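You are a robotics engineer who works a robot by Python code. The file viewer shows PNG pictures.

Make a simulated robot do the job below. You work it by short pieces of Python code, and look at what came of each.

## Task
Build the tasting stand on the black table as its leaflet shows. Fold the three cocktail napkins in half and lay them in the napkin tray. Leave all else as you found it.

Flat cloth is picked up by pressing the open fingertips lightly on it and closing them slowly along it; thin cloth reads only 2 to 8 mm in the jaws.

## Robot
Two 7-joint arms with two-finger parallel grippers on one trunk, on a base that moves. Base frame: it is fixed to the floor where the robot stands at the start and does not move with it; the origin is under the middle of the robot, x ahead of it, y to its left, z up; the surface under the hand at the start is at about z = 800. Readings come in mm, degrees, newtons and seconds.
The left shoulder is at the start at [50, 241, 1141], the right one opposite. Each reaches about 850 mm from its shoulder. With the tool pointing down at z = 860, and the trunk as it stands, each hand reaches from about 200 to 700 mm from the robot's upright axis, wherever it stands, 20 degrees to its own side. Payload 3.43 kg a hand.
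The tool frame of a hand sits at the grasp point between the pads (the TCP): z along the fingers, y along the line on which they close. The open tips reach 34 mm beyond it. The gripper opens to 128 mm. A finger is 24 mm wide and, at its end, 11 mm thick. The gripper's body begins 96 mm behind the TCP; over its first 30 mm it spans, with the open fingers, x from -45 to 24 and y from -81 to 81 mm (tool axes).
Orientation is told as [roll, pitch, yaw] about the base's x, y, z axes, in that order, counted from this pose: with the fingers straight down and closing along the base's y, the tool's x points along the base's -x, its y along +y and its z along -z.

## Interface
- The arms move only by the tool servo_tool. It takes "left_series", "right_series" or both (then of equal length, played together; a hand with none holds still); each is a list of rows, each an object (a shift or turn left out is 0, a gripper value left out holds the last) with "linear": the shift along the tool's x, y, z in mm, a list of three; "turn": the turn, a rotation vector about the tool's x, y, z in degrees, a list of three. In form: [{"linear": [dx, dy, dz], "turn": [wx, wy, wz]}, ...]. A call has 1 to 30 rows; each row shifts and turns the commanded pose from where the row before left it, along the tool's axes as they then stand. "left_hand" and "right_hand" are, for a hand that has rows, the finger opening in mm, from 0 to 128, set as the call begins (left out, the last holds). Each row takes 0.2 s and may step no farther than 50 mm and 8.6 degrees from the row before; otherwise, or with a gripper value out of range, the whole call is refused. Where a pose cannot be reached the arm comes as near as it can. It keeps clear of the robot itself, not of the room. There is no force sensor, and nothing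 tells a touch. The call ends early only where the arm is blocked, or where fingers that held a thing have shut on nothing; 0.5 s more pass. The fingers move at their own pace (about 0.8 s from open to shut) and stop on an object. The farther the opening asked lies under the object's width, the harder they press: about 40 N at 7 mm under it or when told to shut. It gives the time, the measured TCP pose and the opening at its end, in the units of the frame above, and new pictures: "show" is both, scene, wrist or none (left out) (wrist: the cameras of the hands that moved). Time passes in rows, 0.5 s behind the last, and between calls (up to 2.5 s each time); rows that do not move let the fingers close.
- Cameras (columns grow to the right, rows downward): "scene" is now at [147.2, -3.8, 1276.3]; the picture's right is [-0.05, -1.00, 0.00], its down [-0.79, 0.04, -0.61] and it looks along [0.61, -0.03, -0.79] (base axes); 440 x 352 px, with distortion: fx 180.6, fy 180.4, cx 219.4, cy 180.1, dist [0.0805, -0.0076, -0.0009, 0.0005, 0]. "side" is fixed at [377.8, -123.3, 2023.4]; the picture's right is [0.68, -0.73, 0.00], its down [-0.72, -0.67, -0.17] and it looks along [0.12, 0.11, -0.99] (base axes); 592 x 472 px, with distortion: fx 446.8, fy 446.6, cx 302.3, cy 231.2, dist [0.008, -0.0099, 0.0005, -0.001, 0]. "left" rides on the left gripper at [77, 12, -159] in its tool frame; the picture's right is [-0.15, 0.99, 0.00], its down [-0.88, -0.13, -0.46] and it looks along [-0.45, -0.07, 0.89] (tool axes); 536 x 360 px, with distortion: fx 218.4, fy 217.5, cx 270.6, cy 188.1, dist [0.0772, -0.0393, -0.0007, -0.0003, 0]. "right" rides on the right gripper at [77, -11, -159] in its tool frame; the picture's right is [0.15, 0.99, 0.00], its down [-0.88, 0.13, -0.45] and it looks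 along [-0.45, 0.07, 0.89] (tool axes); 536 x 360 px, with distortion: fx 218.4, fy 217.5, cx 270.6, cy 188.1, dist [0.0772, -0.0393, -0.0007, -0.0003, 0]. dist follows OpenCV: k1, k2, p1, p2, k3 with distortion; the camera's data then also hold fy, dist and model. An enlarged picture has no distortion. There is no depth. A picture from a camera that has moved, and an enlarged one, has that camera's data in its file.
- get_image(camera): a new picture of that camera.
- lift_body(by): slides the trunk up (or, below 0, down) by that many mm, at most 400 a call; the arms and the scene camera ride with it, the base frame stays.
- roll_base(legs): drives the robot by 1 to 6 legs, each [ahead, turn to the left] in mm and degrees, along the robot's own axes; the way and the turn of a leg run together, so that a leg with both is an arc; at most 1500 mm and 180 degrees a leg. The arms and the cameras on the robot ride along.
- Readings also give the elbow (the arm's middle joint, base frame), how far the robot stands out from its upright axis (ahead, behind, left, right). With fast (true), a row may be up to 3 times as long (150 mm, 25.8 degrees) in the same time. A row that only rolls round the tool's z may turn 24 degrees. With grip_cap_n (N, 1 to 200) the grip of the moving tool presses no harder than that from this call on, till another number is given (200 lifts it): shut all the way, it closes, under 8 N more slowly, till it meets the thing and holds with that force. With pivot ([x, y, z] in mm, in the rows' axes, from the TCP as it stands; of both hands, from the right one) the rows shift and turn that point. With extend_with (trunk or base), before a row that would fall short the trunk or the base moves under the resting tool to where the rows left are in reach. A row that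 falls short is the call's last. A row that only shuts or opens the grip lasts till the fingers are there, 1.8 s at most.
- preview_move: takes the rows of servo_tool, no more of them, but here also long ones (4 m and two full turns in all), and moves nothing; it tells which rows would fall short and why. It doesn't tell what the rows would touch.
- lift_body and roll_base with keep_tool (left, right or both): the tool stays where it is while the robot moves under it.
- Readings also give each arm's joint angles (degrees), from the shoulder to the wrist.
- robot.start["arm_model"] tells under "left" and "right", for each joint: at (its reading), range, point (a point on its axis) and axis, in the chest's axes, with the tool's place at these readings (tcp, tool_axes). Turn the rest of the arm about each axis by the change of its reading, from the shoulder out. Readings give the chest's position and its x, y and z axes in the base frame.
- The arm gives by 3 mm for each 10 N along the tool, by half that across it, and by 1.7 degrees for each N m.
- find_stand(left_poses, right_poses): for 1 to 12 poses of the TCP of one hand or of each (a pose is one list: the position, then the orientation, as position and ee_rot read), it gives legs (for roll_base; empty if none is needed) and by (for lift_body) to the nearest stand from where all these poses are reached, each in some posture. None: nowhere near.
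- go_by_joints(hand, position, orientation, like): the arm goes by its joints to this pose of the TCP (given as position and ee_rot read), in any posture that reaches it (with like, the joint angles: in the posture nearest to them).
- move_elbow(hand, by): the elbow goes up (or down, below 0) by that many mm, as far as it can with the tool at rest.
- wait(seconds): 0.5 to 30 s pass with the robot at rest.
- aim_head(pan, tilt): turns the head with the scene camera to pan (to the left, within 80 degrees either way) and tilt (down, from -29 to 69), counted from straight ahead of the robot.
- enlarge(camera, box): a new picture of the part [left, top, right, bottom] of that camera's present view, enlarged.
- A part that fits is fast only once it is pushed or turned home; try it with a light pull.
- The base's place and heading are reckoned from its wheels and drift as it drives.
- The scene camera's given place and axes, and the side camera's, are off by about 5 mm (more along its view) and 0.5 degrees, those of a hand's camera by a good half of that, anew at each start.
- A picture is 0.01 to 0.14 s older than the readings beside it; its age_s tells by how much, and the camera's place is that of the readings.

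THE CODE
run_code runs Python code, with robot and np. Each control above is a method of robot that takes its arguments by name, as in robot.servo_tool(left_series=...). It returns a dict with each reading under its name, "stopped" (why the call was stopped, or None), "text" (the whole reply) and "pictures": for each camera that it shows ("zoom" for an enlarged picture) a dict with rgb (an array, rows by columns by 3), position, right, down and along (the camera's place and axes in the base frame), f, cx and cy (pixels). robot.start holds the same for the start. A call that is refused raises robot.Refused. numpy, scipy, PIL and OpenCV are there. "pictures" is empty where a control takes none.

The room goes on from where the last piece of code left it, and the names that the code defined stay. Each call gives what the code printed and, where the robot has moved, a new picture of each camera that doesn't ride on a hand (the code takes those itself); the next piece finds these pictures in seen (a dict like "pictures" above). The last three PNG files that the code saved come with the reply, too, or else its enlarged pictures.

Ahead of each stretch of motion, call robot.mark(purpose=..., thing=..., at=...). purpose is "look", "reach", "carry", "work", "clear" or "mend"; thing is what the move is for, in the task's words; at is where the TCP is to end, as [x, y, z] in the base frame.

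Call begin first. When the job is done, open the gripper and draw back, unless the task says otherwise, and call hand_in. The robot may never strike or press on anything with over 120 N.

Request:
begin()

```text
The code runs in /workdir/runs/start0.
time: 0.0
left_position: [397.2, 190.5, 1097.0]
left_ee_rot: [0.0, 0.0, 0.1]
left_opening: 128.1
left_joint angles: [127.4, 43.9, -100.7, 105.8, -60.1, 97.9, -118.6]
left_elbow: [240.0, 442.0, 1282.0]
right_position: [417.7, -141.6, 1016.0]
right_ee_rot: [0.2, -0.1, -0.4]
right_opening: 128.1
right_joint angles: [105.7, 37.7, -88.7, 106.7, -74.8, 96.7, -109.6]
right_elbow: [298.0, -415.0, 1211.0]
trunk travel left (down, up): [-312.0, 89.0]
robot x, y, heading: [0.2, -4.2, -0.2]
stands out: [460.0, 280.0, 510.0, 470.0]
chest position: [-0.0, -0.0, 1141.0]
chest axes: [[1.0, 0.0, 0.0], [0.0, 1.0, 0.0], [0.0, 0.0, 1.0]]
head pan, tilt: [-2.8, 52.1]
at 0 s; pictures: scene, side
```

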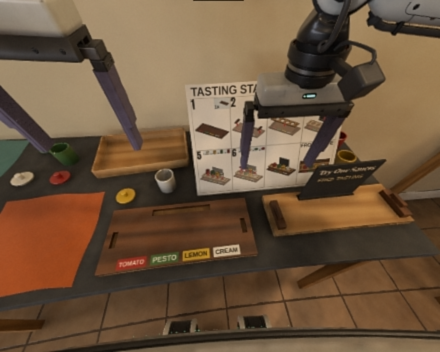

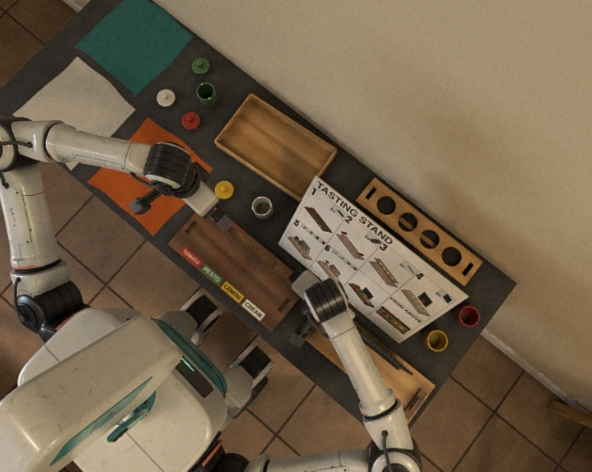

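```python
from PIL import Image
import os
def save(p,name):
    Image.fromarray(np.asarray(p['rgb']).astype(np.uint8)).save(name)
r=robot.enlarge(camera='side',box=[270,165,480,350])
print(r['text'])
save(r['pictures']['zoom'],'a.png')
r=robot.enlarge(camera='scene',box=[175,75,355,205])
save(r['pictures']['zoom'],'b.png')
r=robot.get_image(camera='right')
save(r['pictures']['right'],'c.png')
print(r['text'])
print(robot.start.keys())
print(robot.start['arm_model'])
```

```text
2.57 times; it has an f, cx and cy of its own
taken
dict_keys(['stopped', 'text', 'time', 'left_position', 'left_ee_rot', 'left_opening', 'left_joint angles', 'left_elbow', 'right_position', 'right_ee_rot', 'right_opening', 'right_joint angles', 'right_elbow', 'trunk travel left (down, up)', 'robot x, y, heading', 'stands out', 'chest position', 'chest axes', 'head pan, tilt', 'pictures', 'arm_model'])
{'left': {'at': [127.43, 43.94, -100.73, 105.79, -60.07, 97.86, -118.55], 'range': [[-66.0, 170.0], [-23.0, 147.0], [-147.0, 147.0], [2.0, 144.0], [-164.0, 164.0], [-115.0, 115.0], [-172.0, 172.0]], 'point': [[50.0, 176.8, 0.0], [50.0, 241.2, 0.0], [103.2, 305.7, 40.7], [240.3, 442.1, 141.0], [300.5, 368.2, 164.0], [397.2, 190.8, 192.1], [397.2, 190.7, 137.1]], 'axis': [[0.0, -1.0, 0.0], [-0.6077, 0.0, 0.7941], [-0.5718, -0.694, -0.4376], [0.4945, 0.1341, -0.8588], [-0.4743, 0.8696, -0.1373], [0.8779, 0.4788, -0.0007], [0.0004, 0.0008, 1.0]], 'slides': [False, False, False, False, False, False, False], 'tcp': [397.1, 190.6, -43.9], 'tool_axes': [[-1.0, -0.0009, 0.0004], [-0.0009, 1.0, -0.0008], [-0.0004, -0.0008, -1.0]]}, 'right': {'at': [105.73, 37.72, -88.66, 106.68, -74.85, 96.65, -109.56], 'range': [[-66.0, 170.0], [-23.0, 147.0], [-147.0, 147.0], [2.0, 144.0], [-164.0, 164.0], [-115.0, 115.0],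 [-172.0, 172.0]], 'point': [[50.0, -176.7, 0.0], [50.0, -241.1, 0.0], [120.8, -298.0, 19.9], [297.7, -415.0, 70.2], [348.2, -332.6, 86.8], [417.4, -142.2, 111.1], [417.5, -142.1, 56.1]], 'axis': [[0.0, -1.0, 0.0], [0.2711, 0.0, -0.9626], [0.7614, -0.6118, 0.2144], [-0.2848, -0.0185, 0.9584], [0.3394, 0.9331, 0.1189], [-0.9398, 0.3418, 0.0001], [0.0009, 0.0029, -1.0]], 'slides': [False, False, False, False, False, False, False], 'tcp': [417.6, -141.6, -124.9], 'tool_axes': [[-1.0, 0.0074, -0.0009], [0.0074, 1.0, 0.0029], [0.0009, 0.0029, -1.0]]}}
at 0 s; pictures: a.png, b.png, c.png
```

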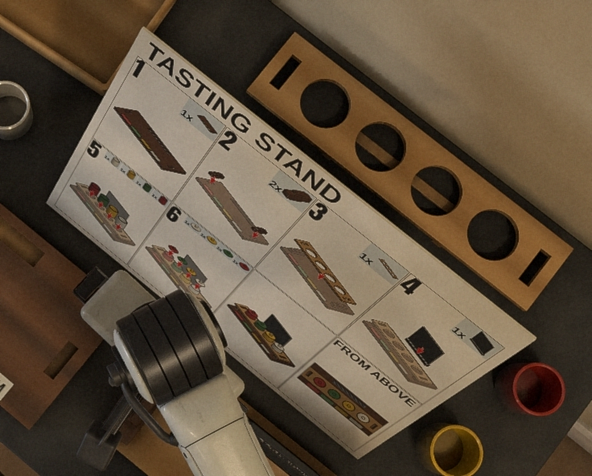

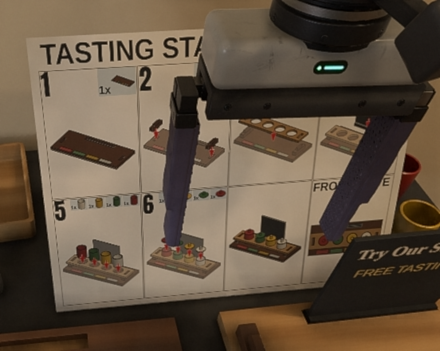

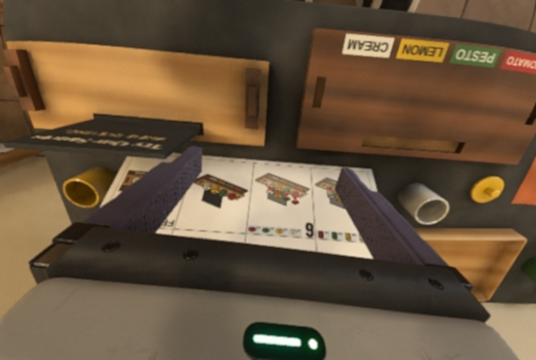

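```python
def zoom(cam,box,name,scale=1,rot=0):
    r=robot.enlarge(camera=cam,box=box)
    p=r['pictures']['zoom']
    im=Image.fromarray(np.asarray(p['rgb']).astype(np.uint8))
    if scale!=1: im=im.resize((int(im.width*scale),int(im.height*scale)),Image.LANCZOS)
    if rot: im=im.rotate(rot,resample=Image.BICUBIC,expand=True)
    im.save(name)
    return p
zoom('side',[285,185,385,265],'a.png',2)
zoom('side',[360,220,460,300],'b.png',2)
zoom('side',[340,260,440,340],'c.png',2);
```

```text
at 0 s; pictures: a.png, b.png, c.png
```

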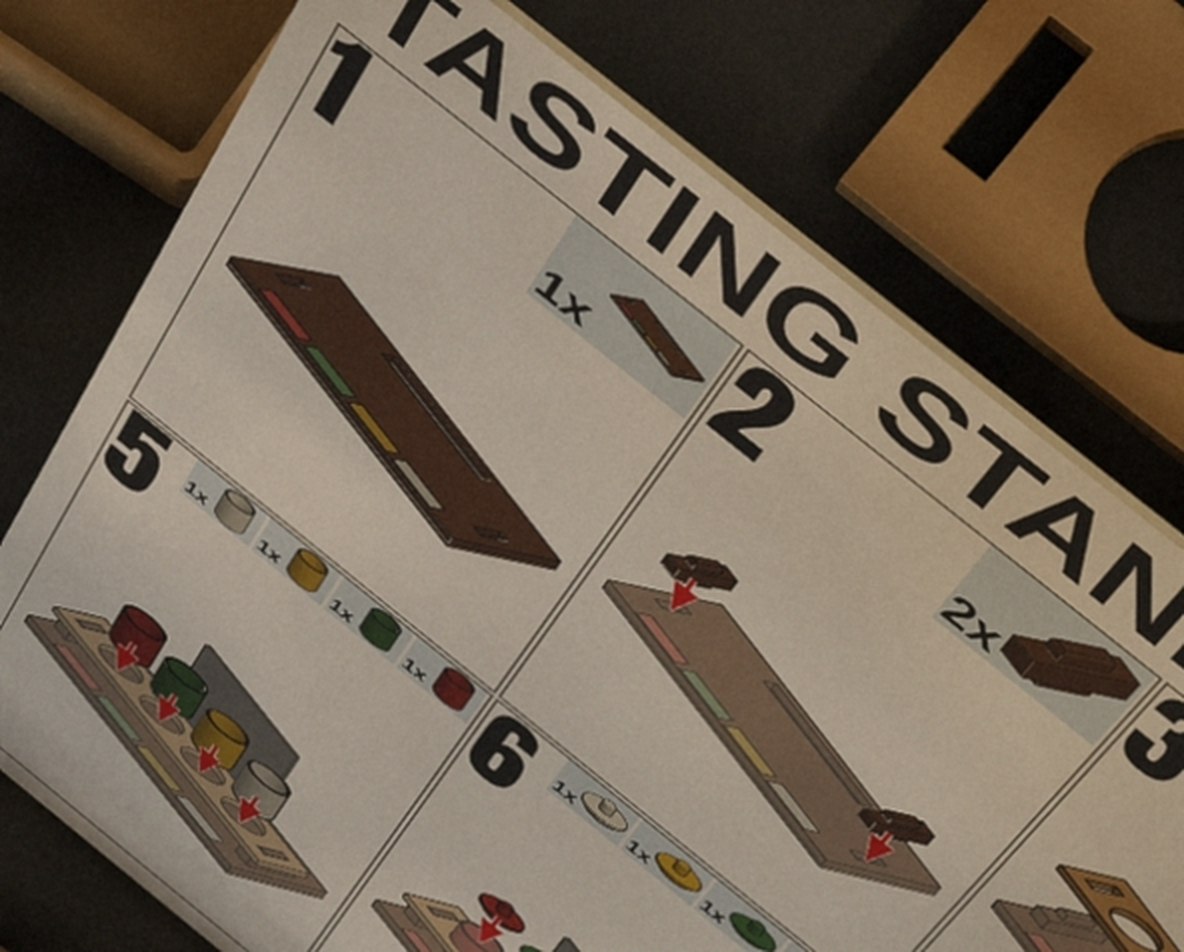

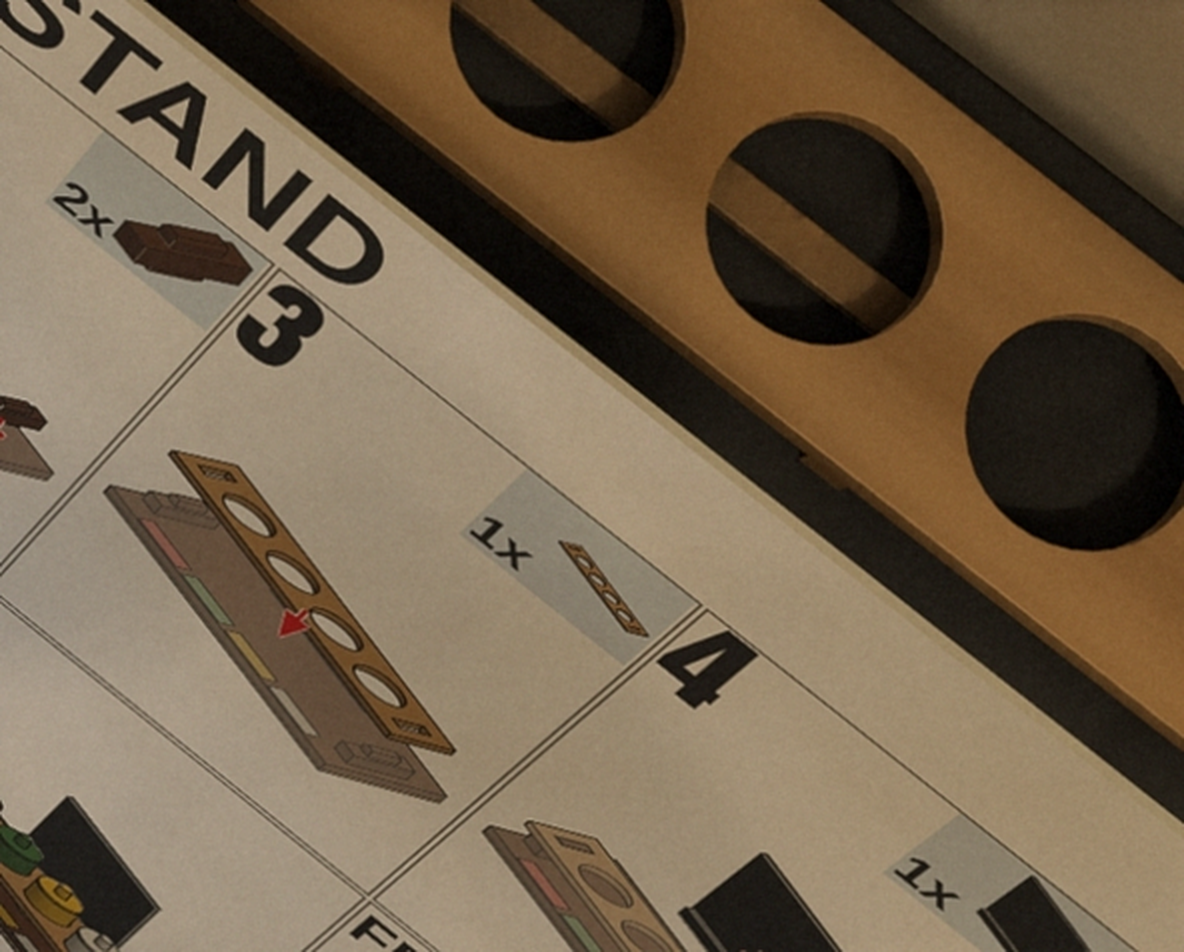

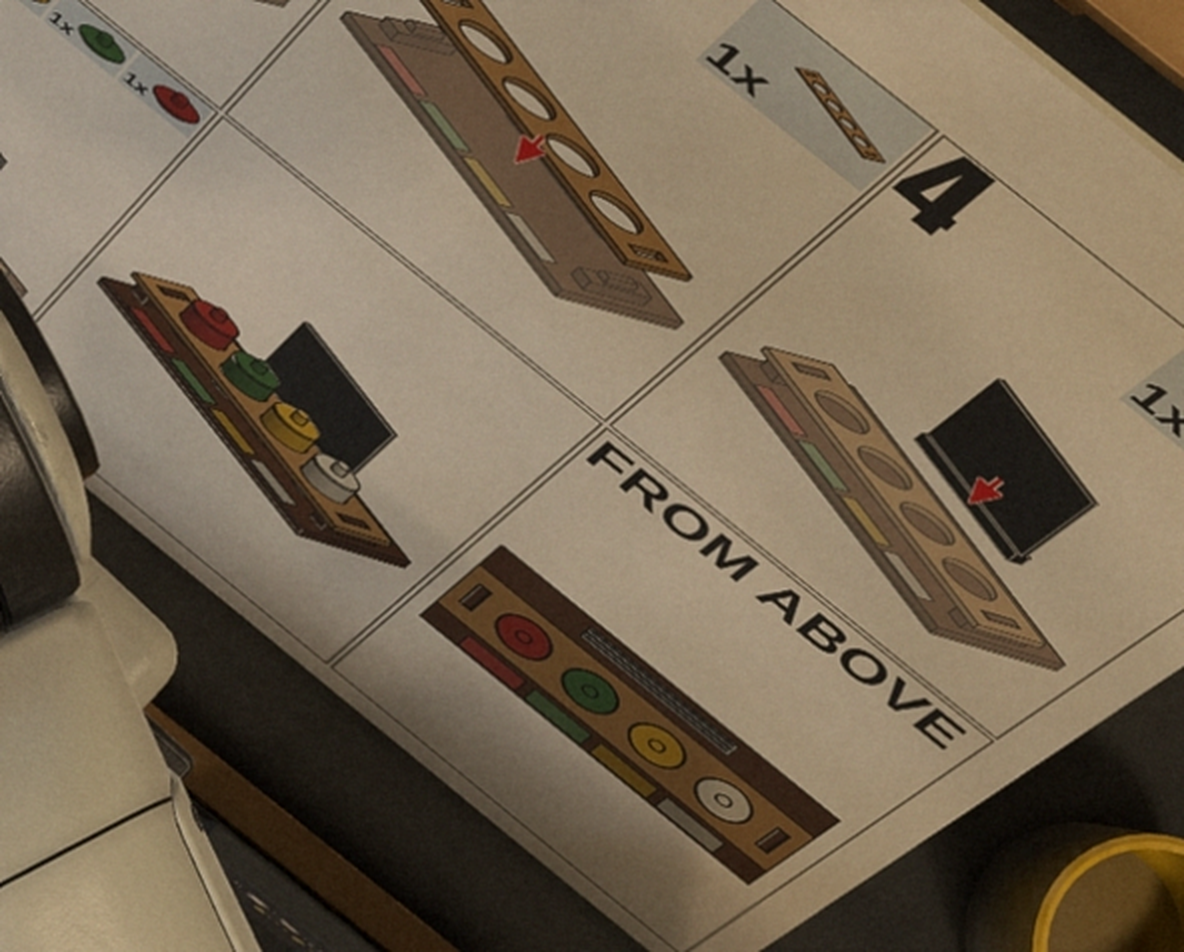

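```python
zoom('scene',[185,90,260,150],'a.png',2)
zoom('scene',[192,143,267,203],'b.png',2)
zoom('scene',[262,108,342,198],'c.png',2);
```

```text
at 0 s; pictures: a.png, b.png, c.png
```

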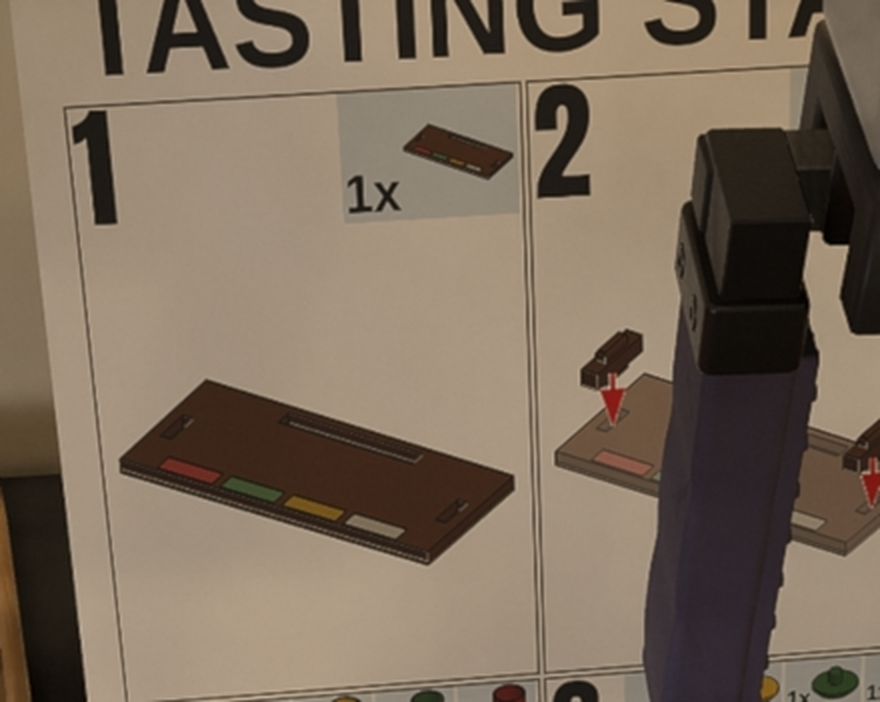

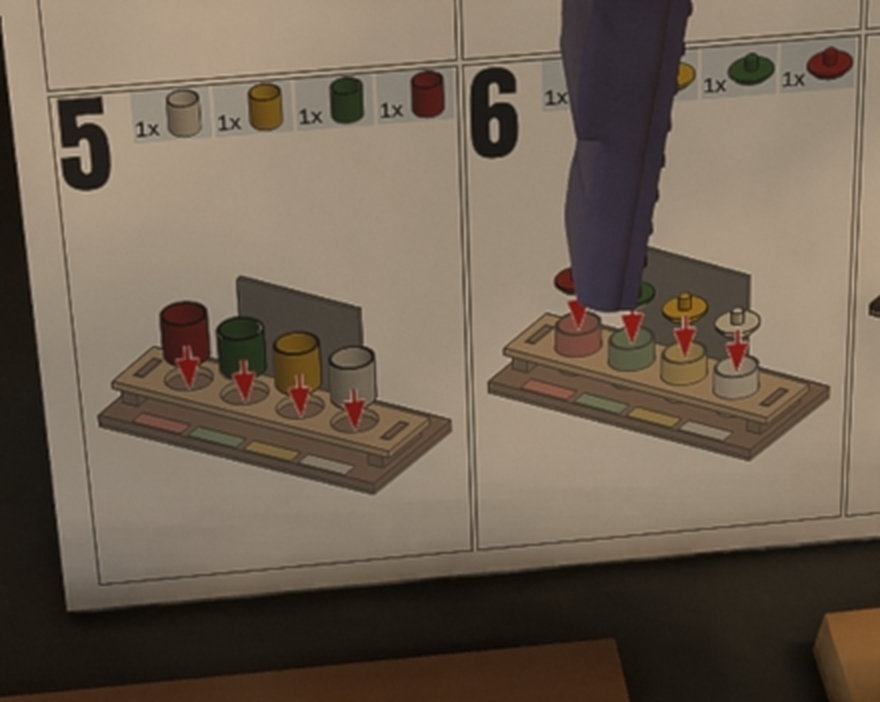

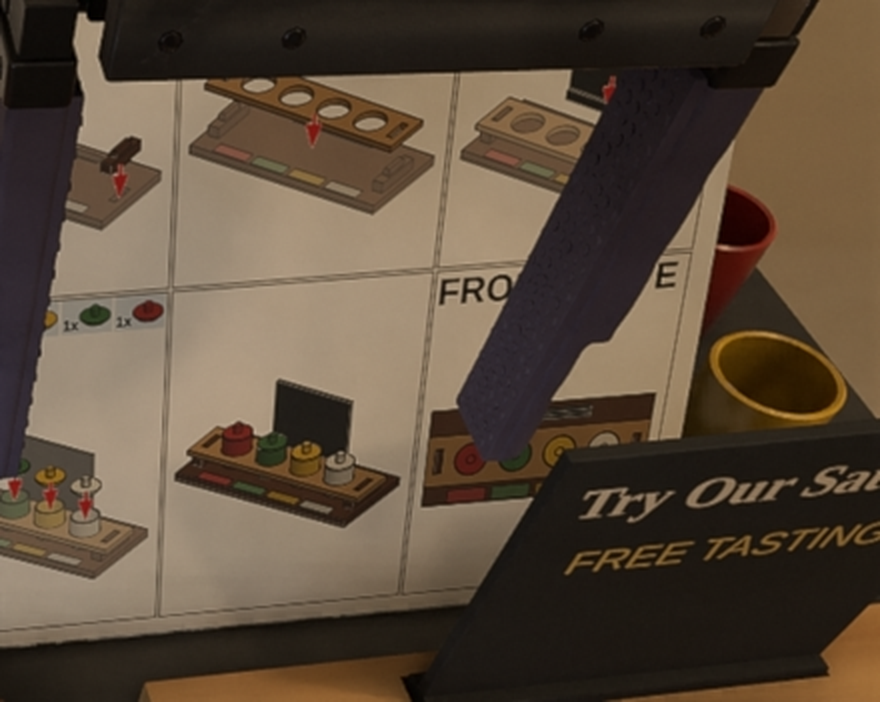

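```python
zoom('scene',[255,145,425,255],'a.png',2.5)
zoom('scene',[85,170,265,290],'b.png',2.5)
zoom('scene',[0,120,200,300],'c.png',2.5);
```

```text
at 0 s; pictures: a.png, b.png, c.png
```

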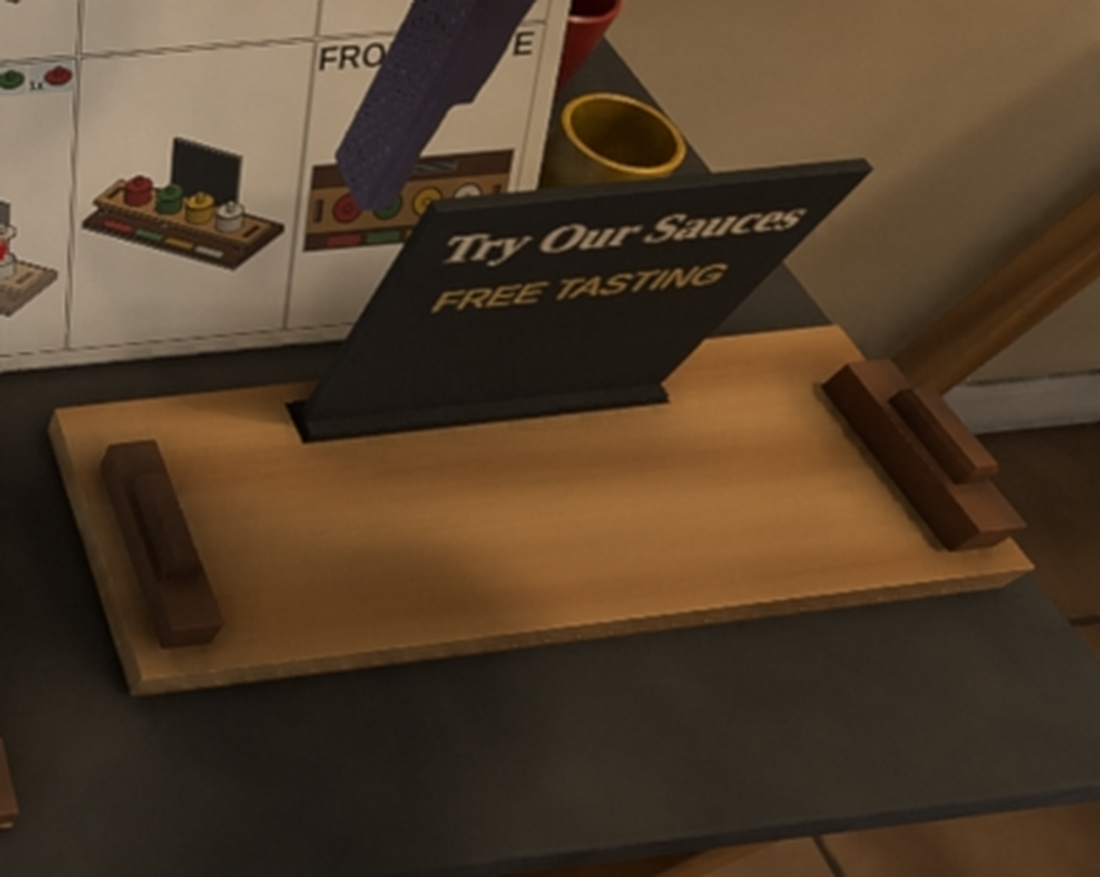

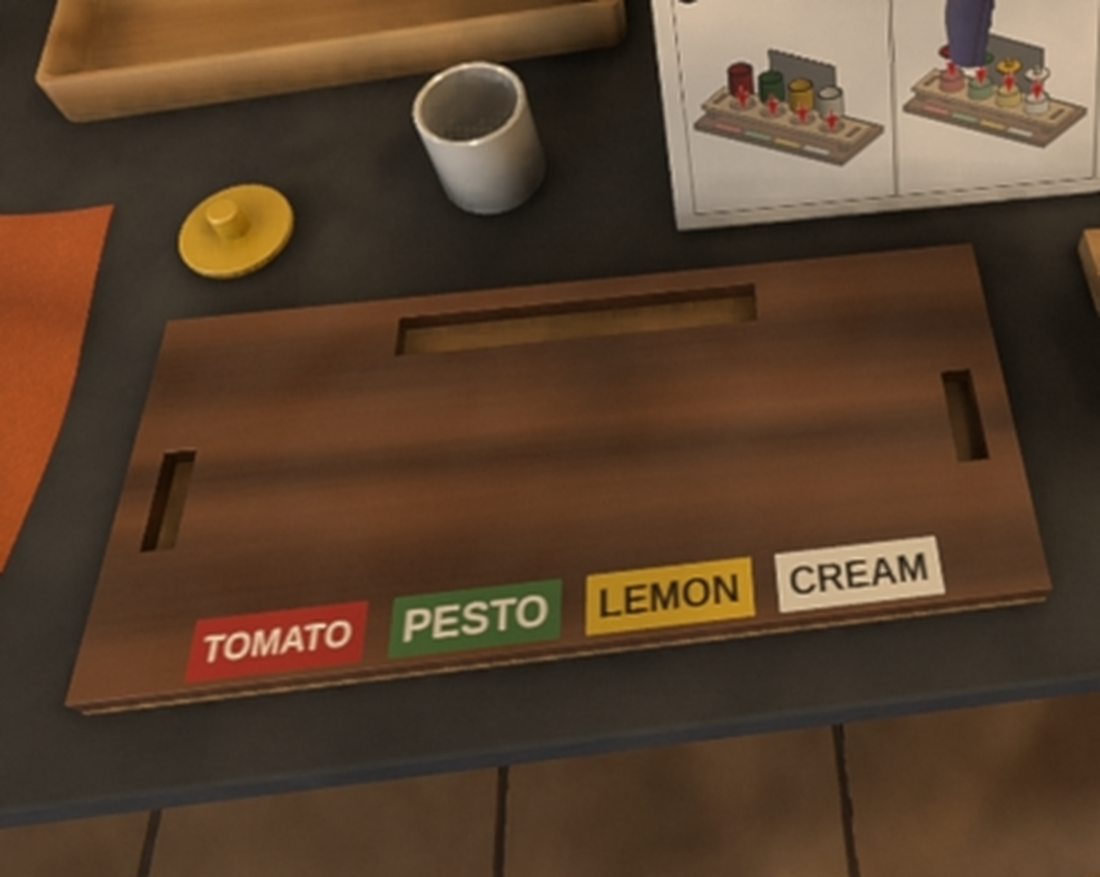

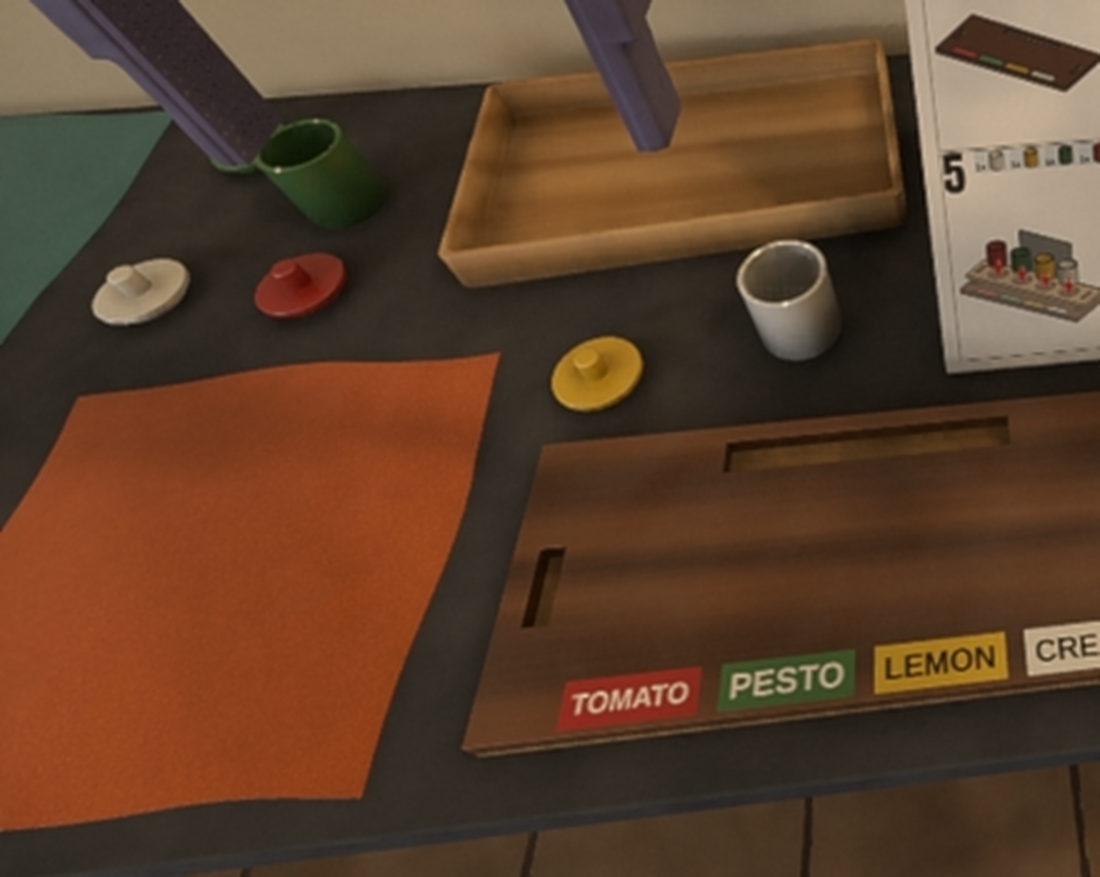

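```python
zoom('right',[0,20,150,170],'a.png',2.5,180)
zoom('right',[190,30,380,170],'b.png',2,180)
r=robot.get_image(camera='left')
Image.fromarray(r['pictures']['left']['rgb']).resize((1072,720),Image.LANCZOS).rotate(180).save('c.png')
```

```text
at 0 s; pictures: a.png, b.png, c.png
```

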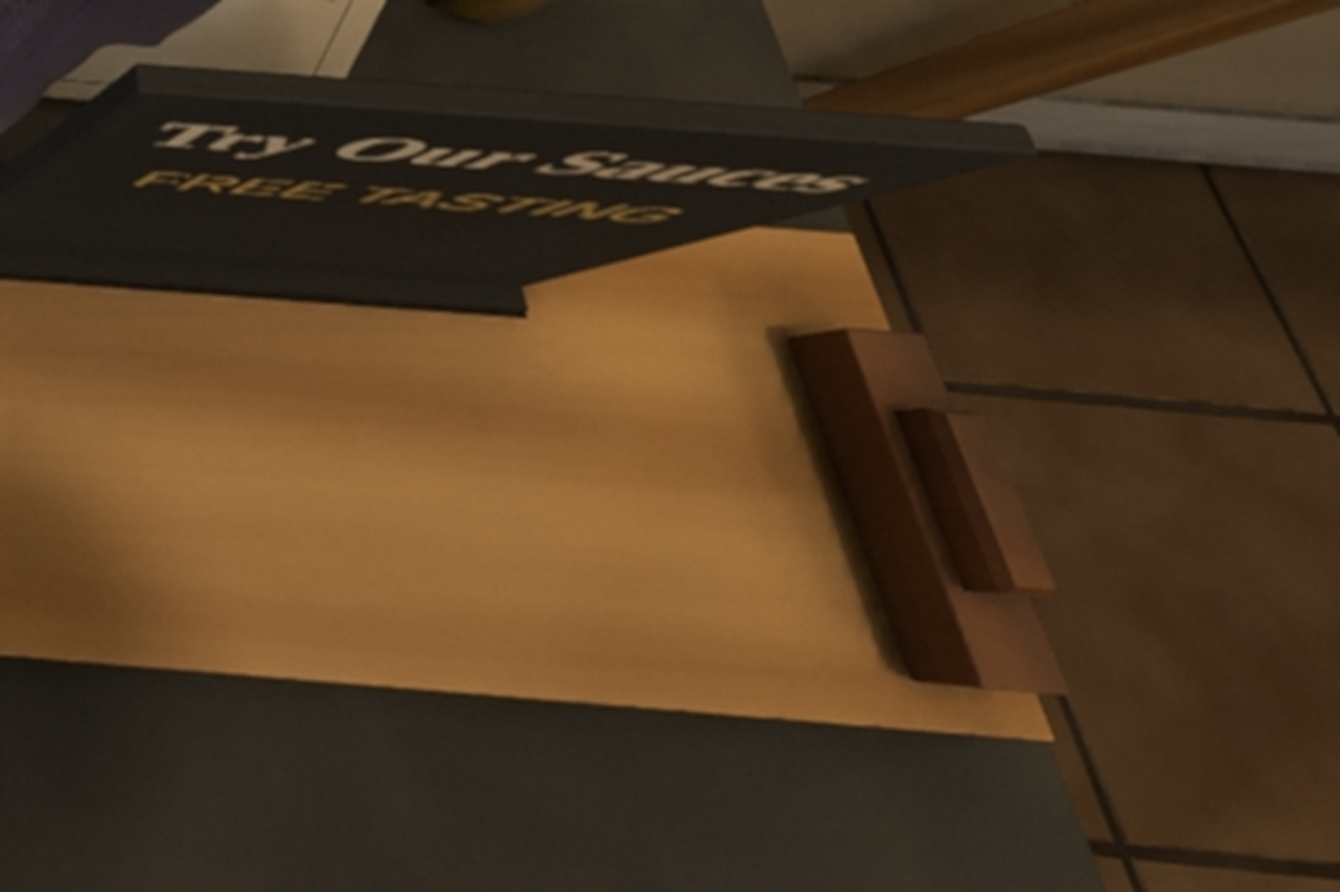

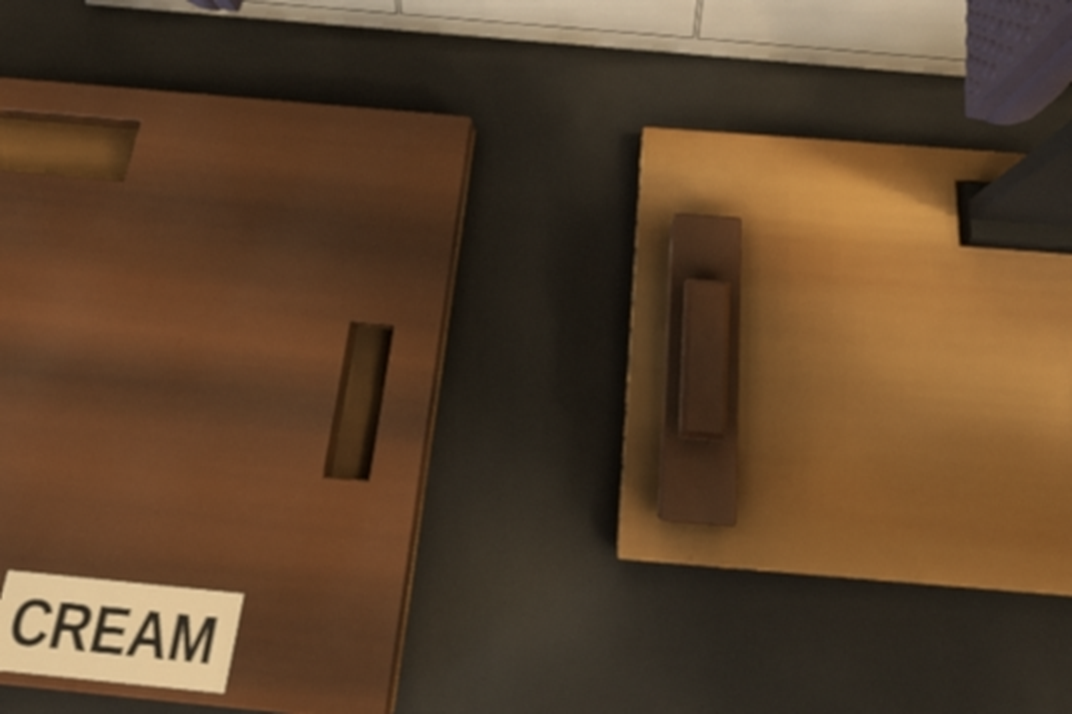

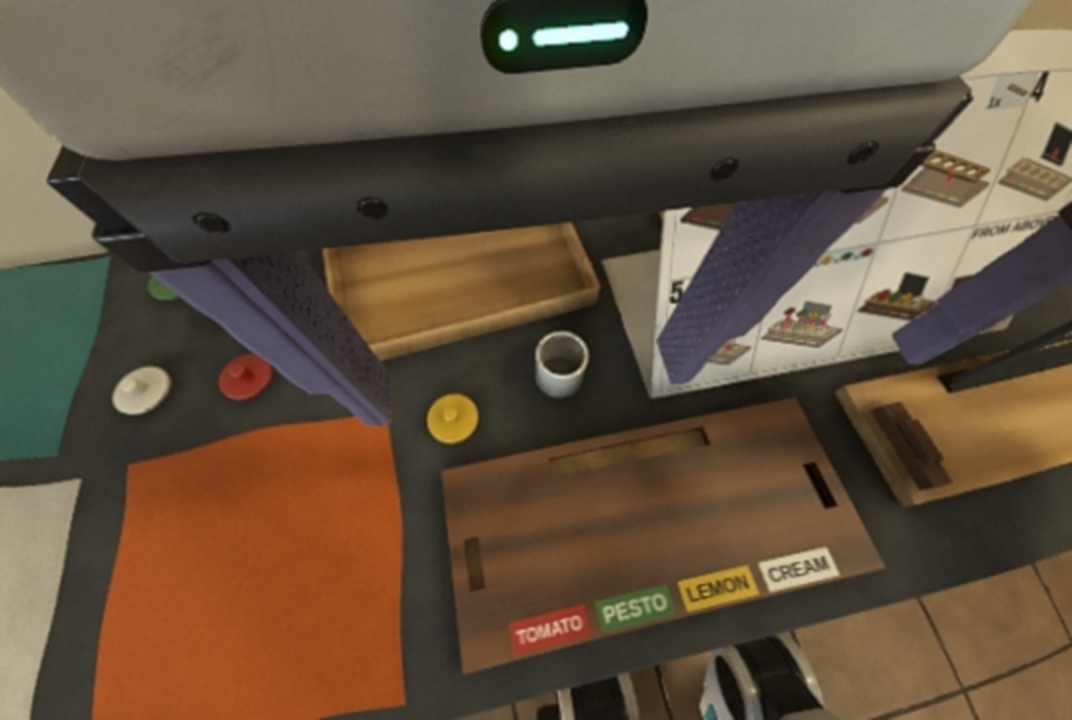

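```python
import cv2
from scipy.spatial.transform import Rotation as Rot
for c in ['scene','side','left','right']:
    p=robot.get_image(camera=c)['pictures'][c]
    print(c,{k:(v if k!='rgb' else v.shape) for k,v in p.items()})
p=robot.enlarge(camera='side',box=[100,100,200,200])['pictures']['zoom']
print({k:(v if k!='rgb' else v.shape) for k,v in p.items()})
zoom('side',[0,0,296,236],'a.png',2)
zoom('side',[330,150,530,360],'b.png',2)
zoom('side',[280,290,460,450],'c.png',2);
```

```text
scene {'position': array([ 147.2,   -3.8, 1276.3]), 'right': array([-0.0493, -0.9988,  0.    ]), 'down': array([-0.7877,  0.0388, -0.6149]), 'along': array([ 0.6141, -0.0303, -0.7886]), 'f': 180.6, 'cx': 219.4, 'cy': 180.1, 'fy': 180.4, 'dist': array([ 0.0805, -0.0076, -0.0009,  0.0005,  0.    ]), 'model': 'radial', 'age_s': 0.024, 'rgb': (352, 440, 3)}
side {'position': array([ 377.8, -123.3, 2023.4]), 'right': array([ 0.6839, -0.7296,  0.    ]), 'down': array([-0.7193, -0.6743, -0.1669]), 'along': array([ 0.1218,  0.1142, -0.986 ]), 'f': 446.8, 'cx': 302.3, 'cy': 231.2, 'fy': 446.6, 'dist': array([ 0.008 , -0.0099,  0.0005, -0.001 ,  0.    ]), 'model': 'radial', 'age_s': 0.081, 'rgb': (472, 592, 3)}
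left {'position': array([ 319.2,  200.9, 1256.7]), 'right': array([ 1.460e-01,  9.893e-01, -5.000e-04]), 'down': array([ 0.88  , -0.1296,  0.457 ]), 'along': array([ 0.452 , -0.0671, -0.8894]), 'f': 218.4, 'cx': 270.6, 'cy': 188.1, 'fy': 217.5, 'dist': array([ 0.0772, -0.0393, -0.0007, -0.0003,  0.    ]), 'model': 'radial', 'age_s': 0.028, 'rgb': (360, 536, 3)}
right {'position': array([ 339.2, -152.4, 1174.8]), 'right': array([-0.1387,  0.9904,  0.0028]), 'down': array([0.8803, 0.122 , 0.4586]), 'along': array([ 0.4538,  0.066 , -0.8886]), 'f': 218.4, 'cx': 270.6, 'cy': 188.1, 'fy': 217.5, 'dist': array([ 0.0772, -0.0393, -0.0007, -0.0003,  0.    ]), 'model': 'radial', 'age_s': 0.052, 'rgb': (360, 536, 3)}
{'position': array([ 377.8, -123.3, 2023.4]), 'right': array([ 0.6839, -0.7296,  0.    ]), 'down': array([-0.7193, -0.6743, -0.1669]), 'along': array([ 0.1218,  0.1142, -0.986 ]), 'f': 2128.9, 'cx': 1020.1, 'cy': 624.9, 'age_s': 0.081, 'rgb': (476, 592, 3)}
at 0 s; pictures: a.png, b.png, c.png
```

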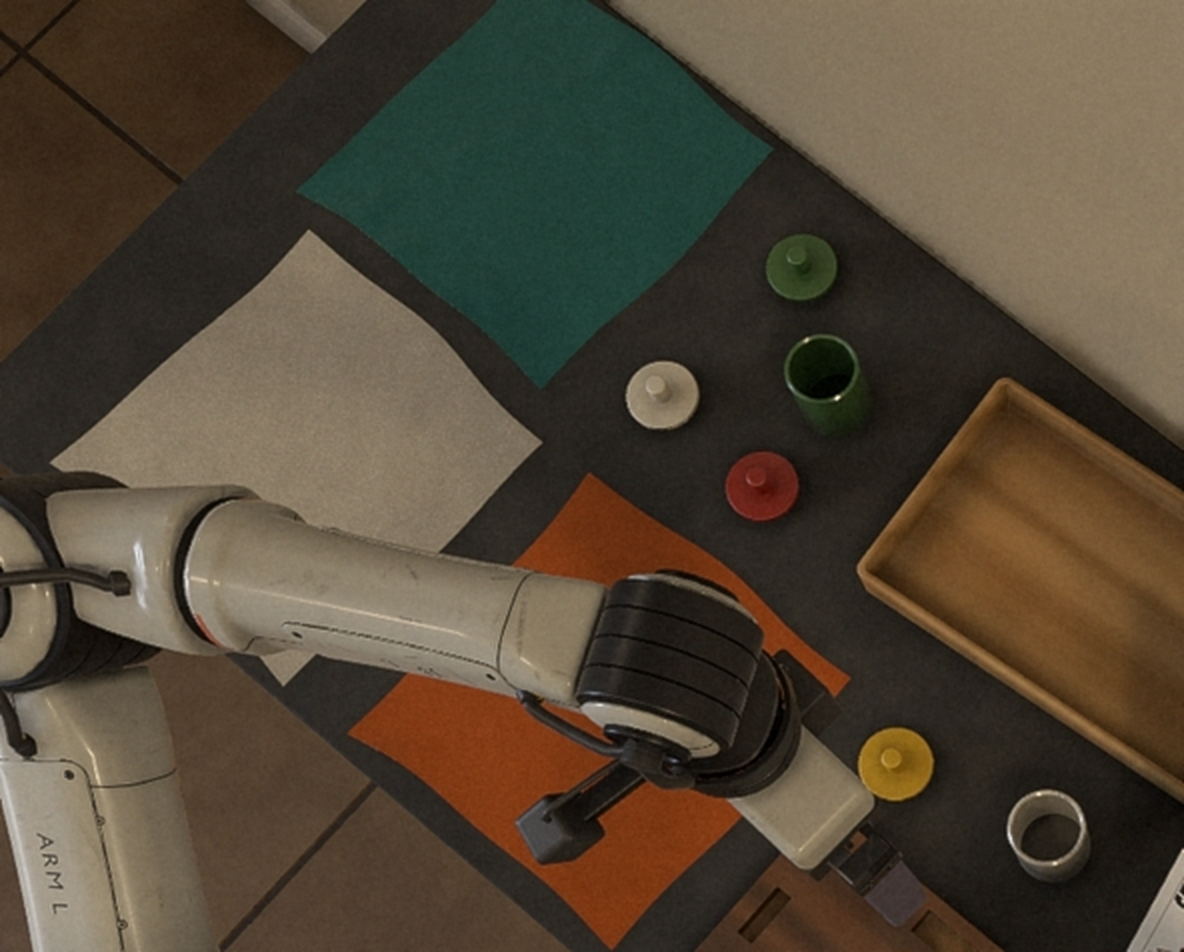

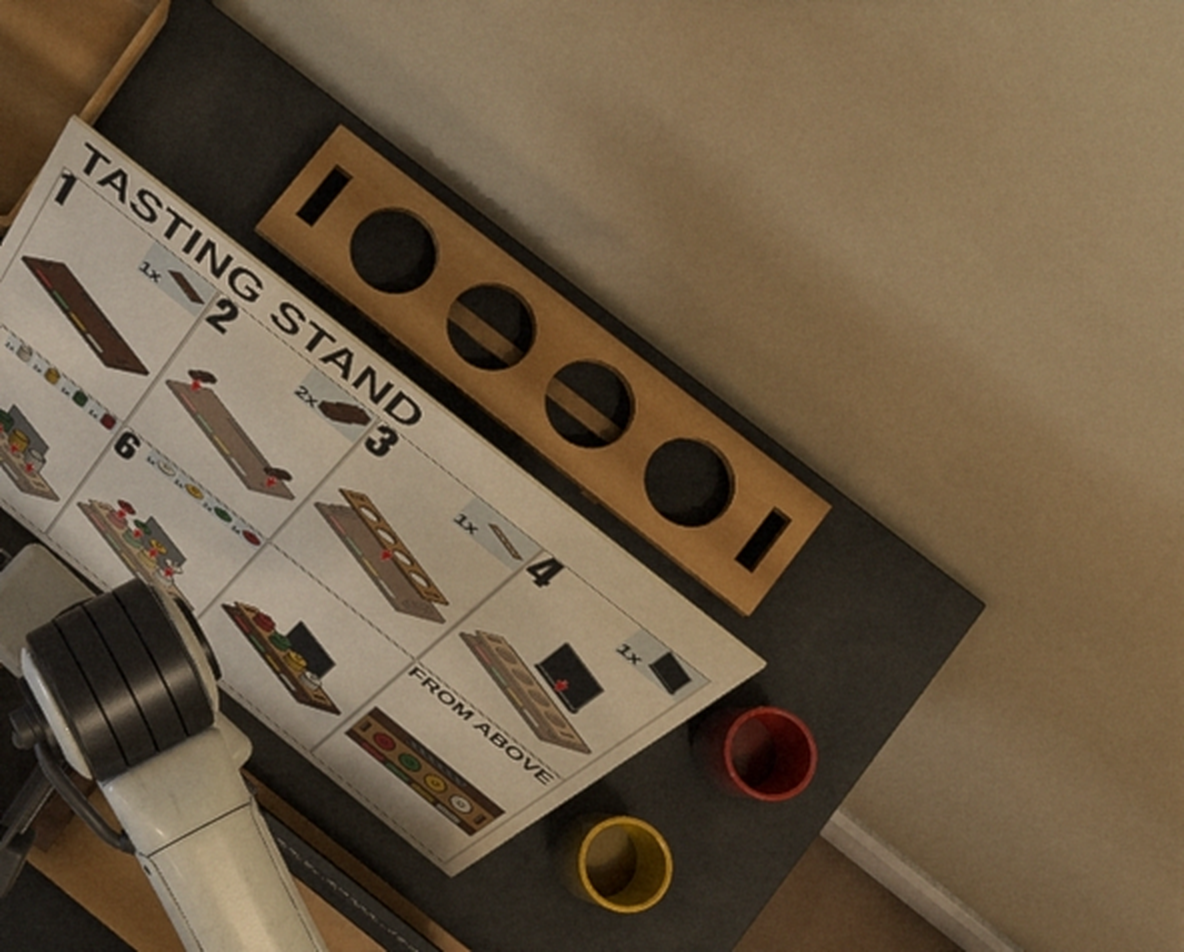

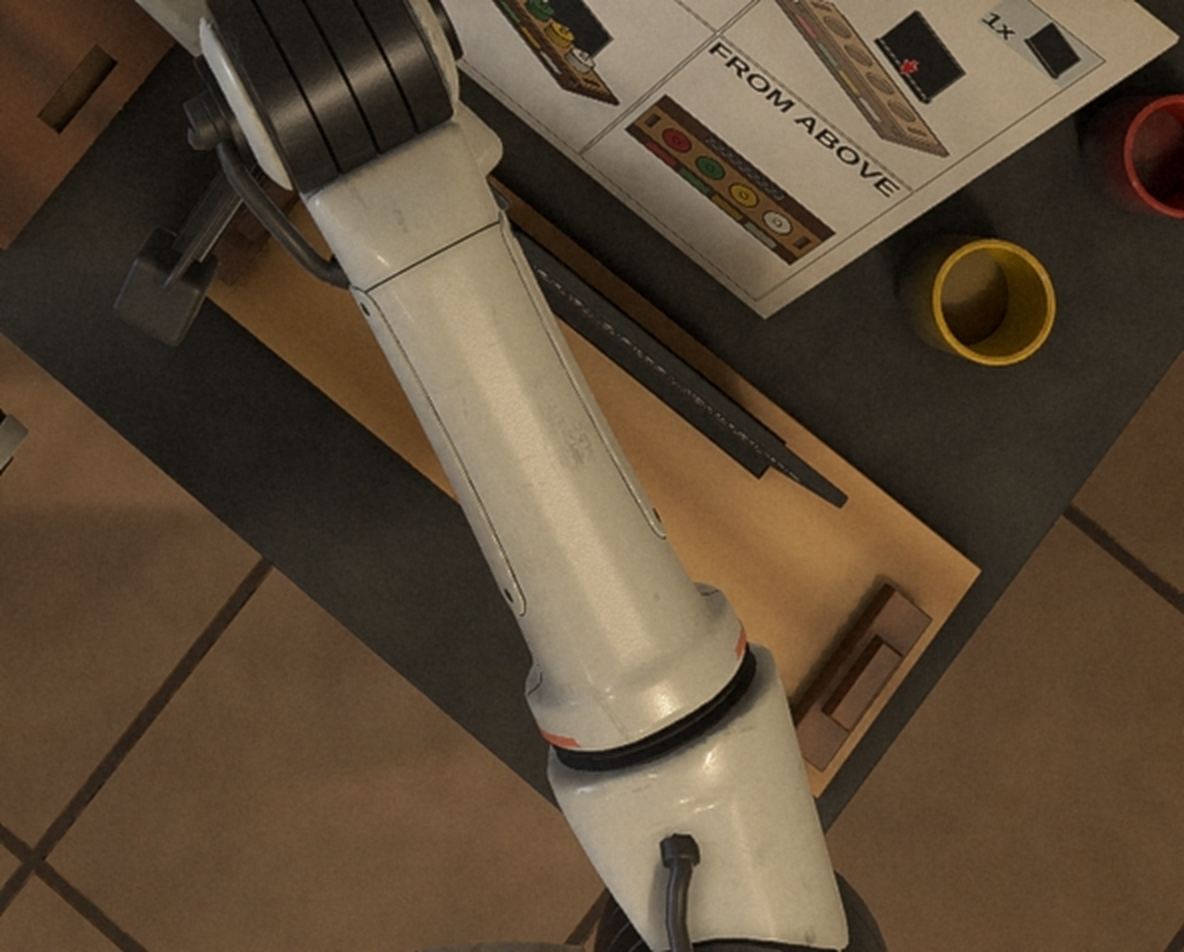

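```python
from PIL import ImageDraw
def camR(p):
    R=np.array([p['right'],p['down'],p['along']],float)
    u,s,vt=np.linalg.svd(R); return u@vt
def proj(p,P):
    P=np.atleast_2d(np.asarray(P,float))
    c=(P-p['position'])@camR(p).T
    x=c[:,0]/c[:,2]; y=c[:,1]/c[:,2]
    if p.get('dist') is not None:
        k1,k2,p1,p2,k3=p['dist']; r2=x*x+y*y
        rad=1+k1*r2+k2*r2**2+k3*r2**3
        x,y=x*rad+2*p1*x*y+p2*(r2+2*x*x), y*rad+p1*(r2+2*y*y)+2*p2*x*y
    return np.stack([x*p['f']+p['cx'],y*p.get('fy',p['f'])+p['cy']],1)
def ray(p,uv):
    u,v=uv
    if p.get('dist') is not None:
        K=np.array([[p['f'],0,p['cx']],[0,p.get('fy',p['f']),p['cy']],[0,0,1]])
        x,y=cv2.undistortPointsIter(np.array([[[u,v]]],float),K,np.array(p['dist']),None,None,(3,100,1e-9))[0,0]
    else:
        x=(u-p['cx'])/p['f']; y=(v-p['cy'])/p.get('fy',p['f'])
    d=np.array([x,y,1])@camR(p); return np.array(p['position'],float),d/np.linalg.norm(d)
def onz(p,uv,z):
    o,d=ray(p,uv); return o+d*(z-o[2])/d[2]
def tri(*obs):
    A=np.zeros((3,3));b=np.zeros(3);rs=[]
    for p,uv in obs:
        o,d=ray(p,uv);M=np.eye(3)-np.outer(d,d);A+=M;b+=M@o;rs.append((o,M))
    X=np.linalg.solve(A,b)
    return X.round(1),[round(float(np.linalg.norm(M@(X-o))),1) for o,M in rs]
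def ortho(p,z,xr,yr,s,name=None,grid=50,gain=1.0):
    # picture up = +x, picture left = +y
    W=int((yr[1]-yr[0])*s);H=int((xr[1]-xr[0])*s)
    ys=yr[1]-(np.arange(W))/s; xs=xr[1]-(np.arange(H))/s
    Y,X=np.meshgrid(ys,xs)
    uv=proj(p,np.stack([X.ravel(),Y.ravel(),np.full(X.size,z)],1)).astype(np.float32)
    im=cv2.remap(np.asarray(p['rgb']).astype(np.uint8),uv[:,0].reshape(H,W),uv[:,1].reshape(H,W),cv2.INTER_CUBIC)
    raw=im.copy()
    im=Image.fromarray(np.clip(im*gain,0,255).astype(np.uint8))
    if grid:
        d=ImageDraw.Draw(im,'RGBA')
        for x in np.arange(np.ceil(xr[0]/grid)*grid,xr[1],grid):
            d.line([(0,(xr[1]-x)*s),(W,(xr[1]-x)*s)],fill=(0,255,255,70)); d.text((2,(xr[1]-x)*s),str(int(x)),fill=(0,255,255,255))
        for y in np.arange(np.ceil(yr[0]/grid)*grid,yr[1],grid):
            d.line([((yr[1]-y)*s,0),((yr[1]-y)*s,H)],fill=(0,255,255,70)); d.text(((yr[1]-y)*s+2,2),str(int(y)),fill=(0,255,255,255))
    if name: im.save(name)
    return raw
def Z(cam,box):
    return robot.enlarge(camera=cam,box=[int(b) for b in box])['pictures']['zoom']
S0={c:robot.get_image(camera=c)['pictures'][c] for c in ['scene','side','left','right']}
sideL=Z('side',[0,0,296,236]); sideR=Z('side',[250,150,546,386]); sideM=Z('side',[130,120,380,350])
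ortho(S0['side'],800,(200,900),(-650,1050),0.9,'a.png',gain=1.5)
ortho(S0['scene'],800,(200,900),(-650,1050),0.9,'b.png',gain=1.3);
```

```text
at 0 s; pictures: a.png, b.png
```

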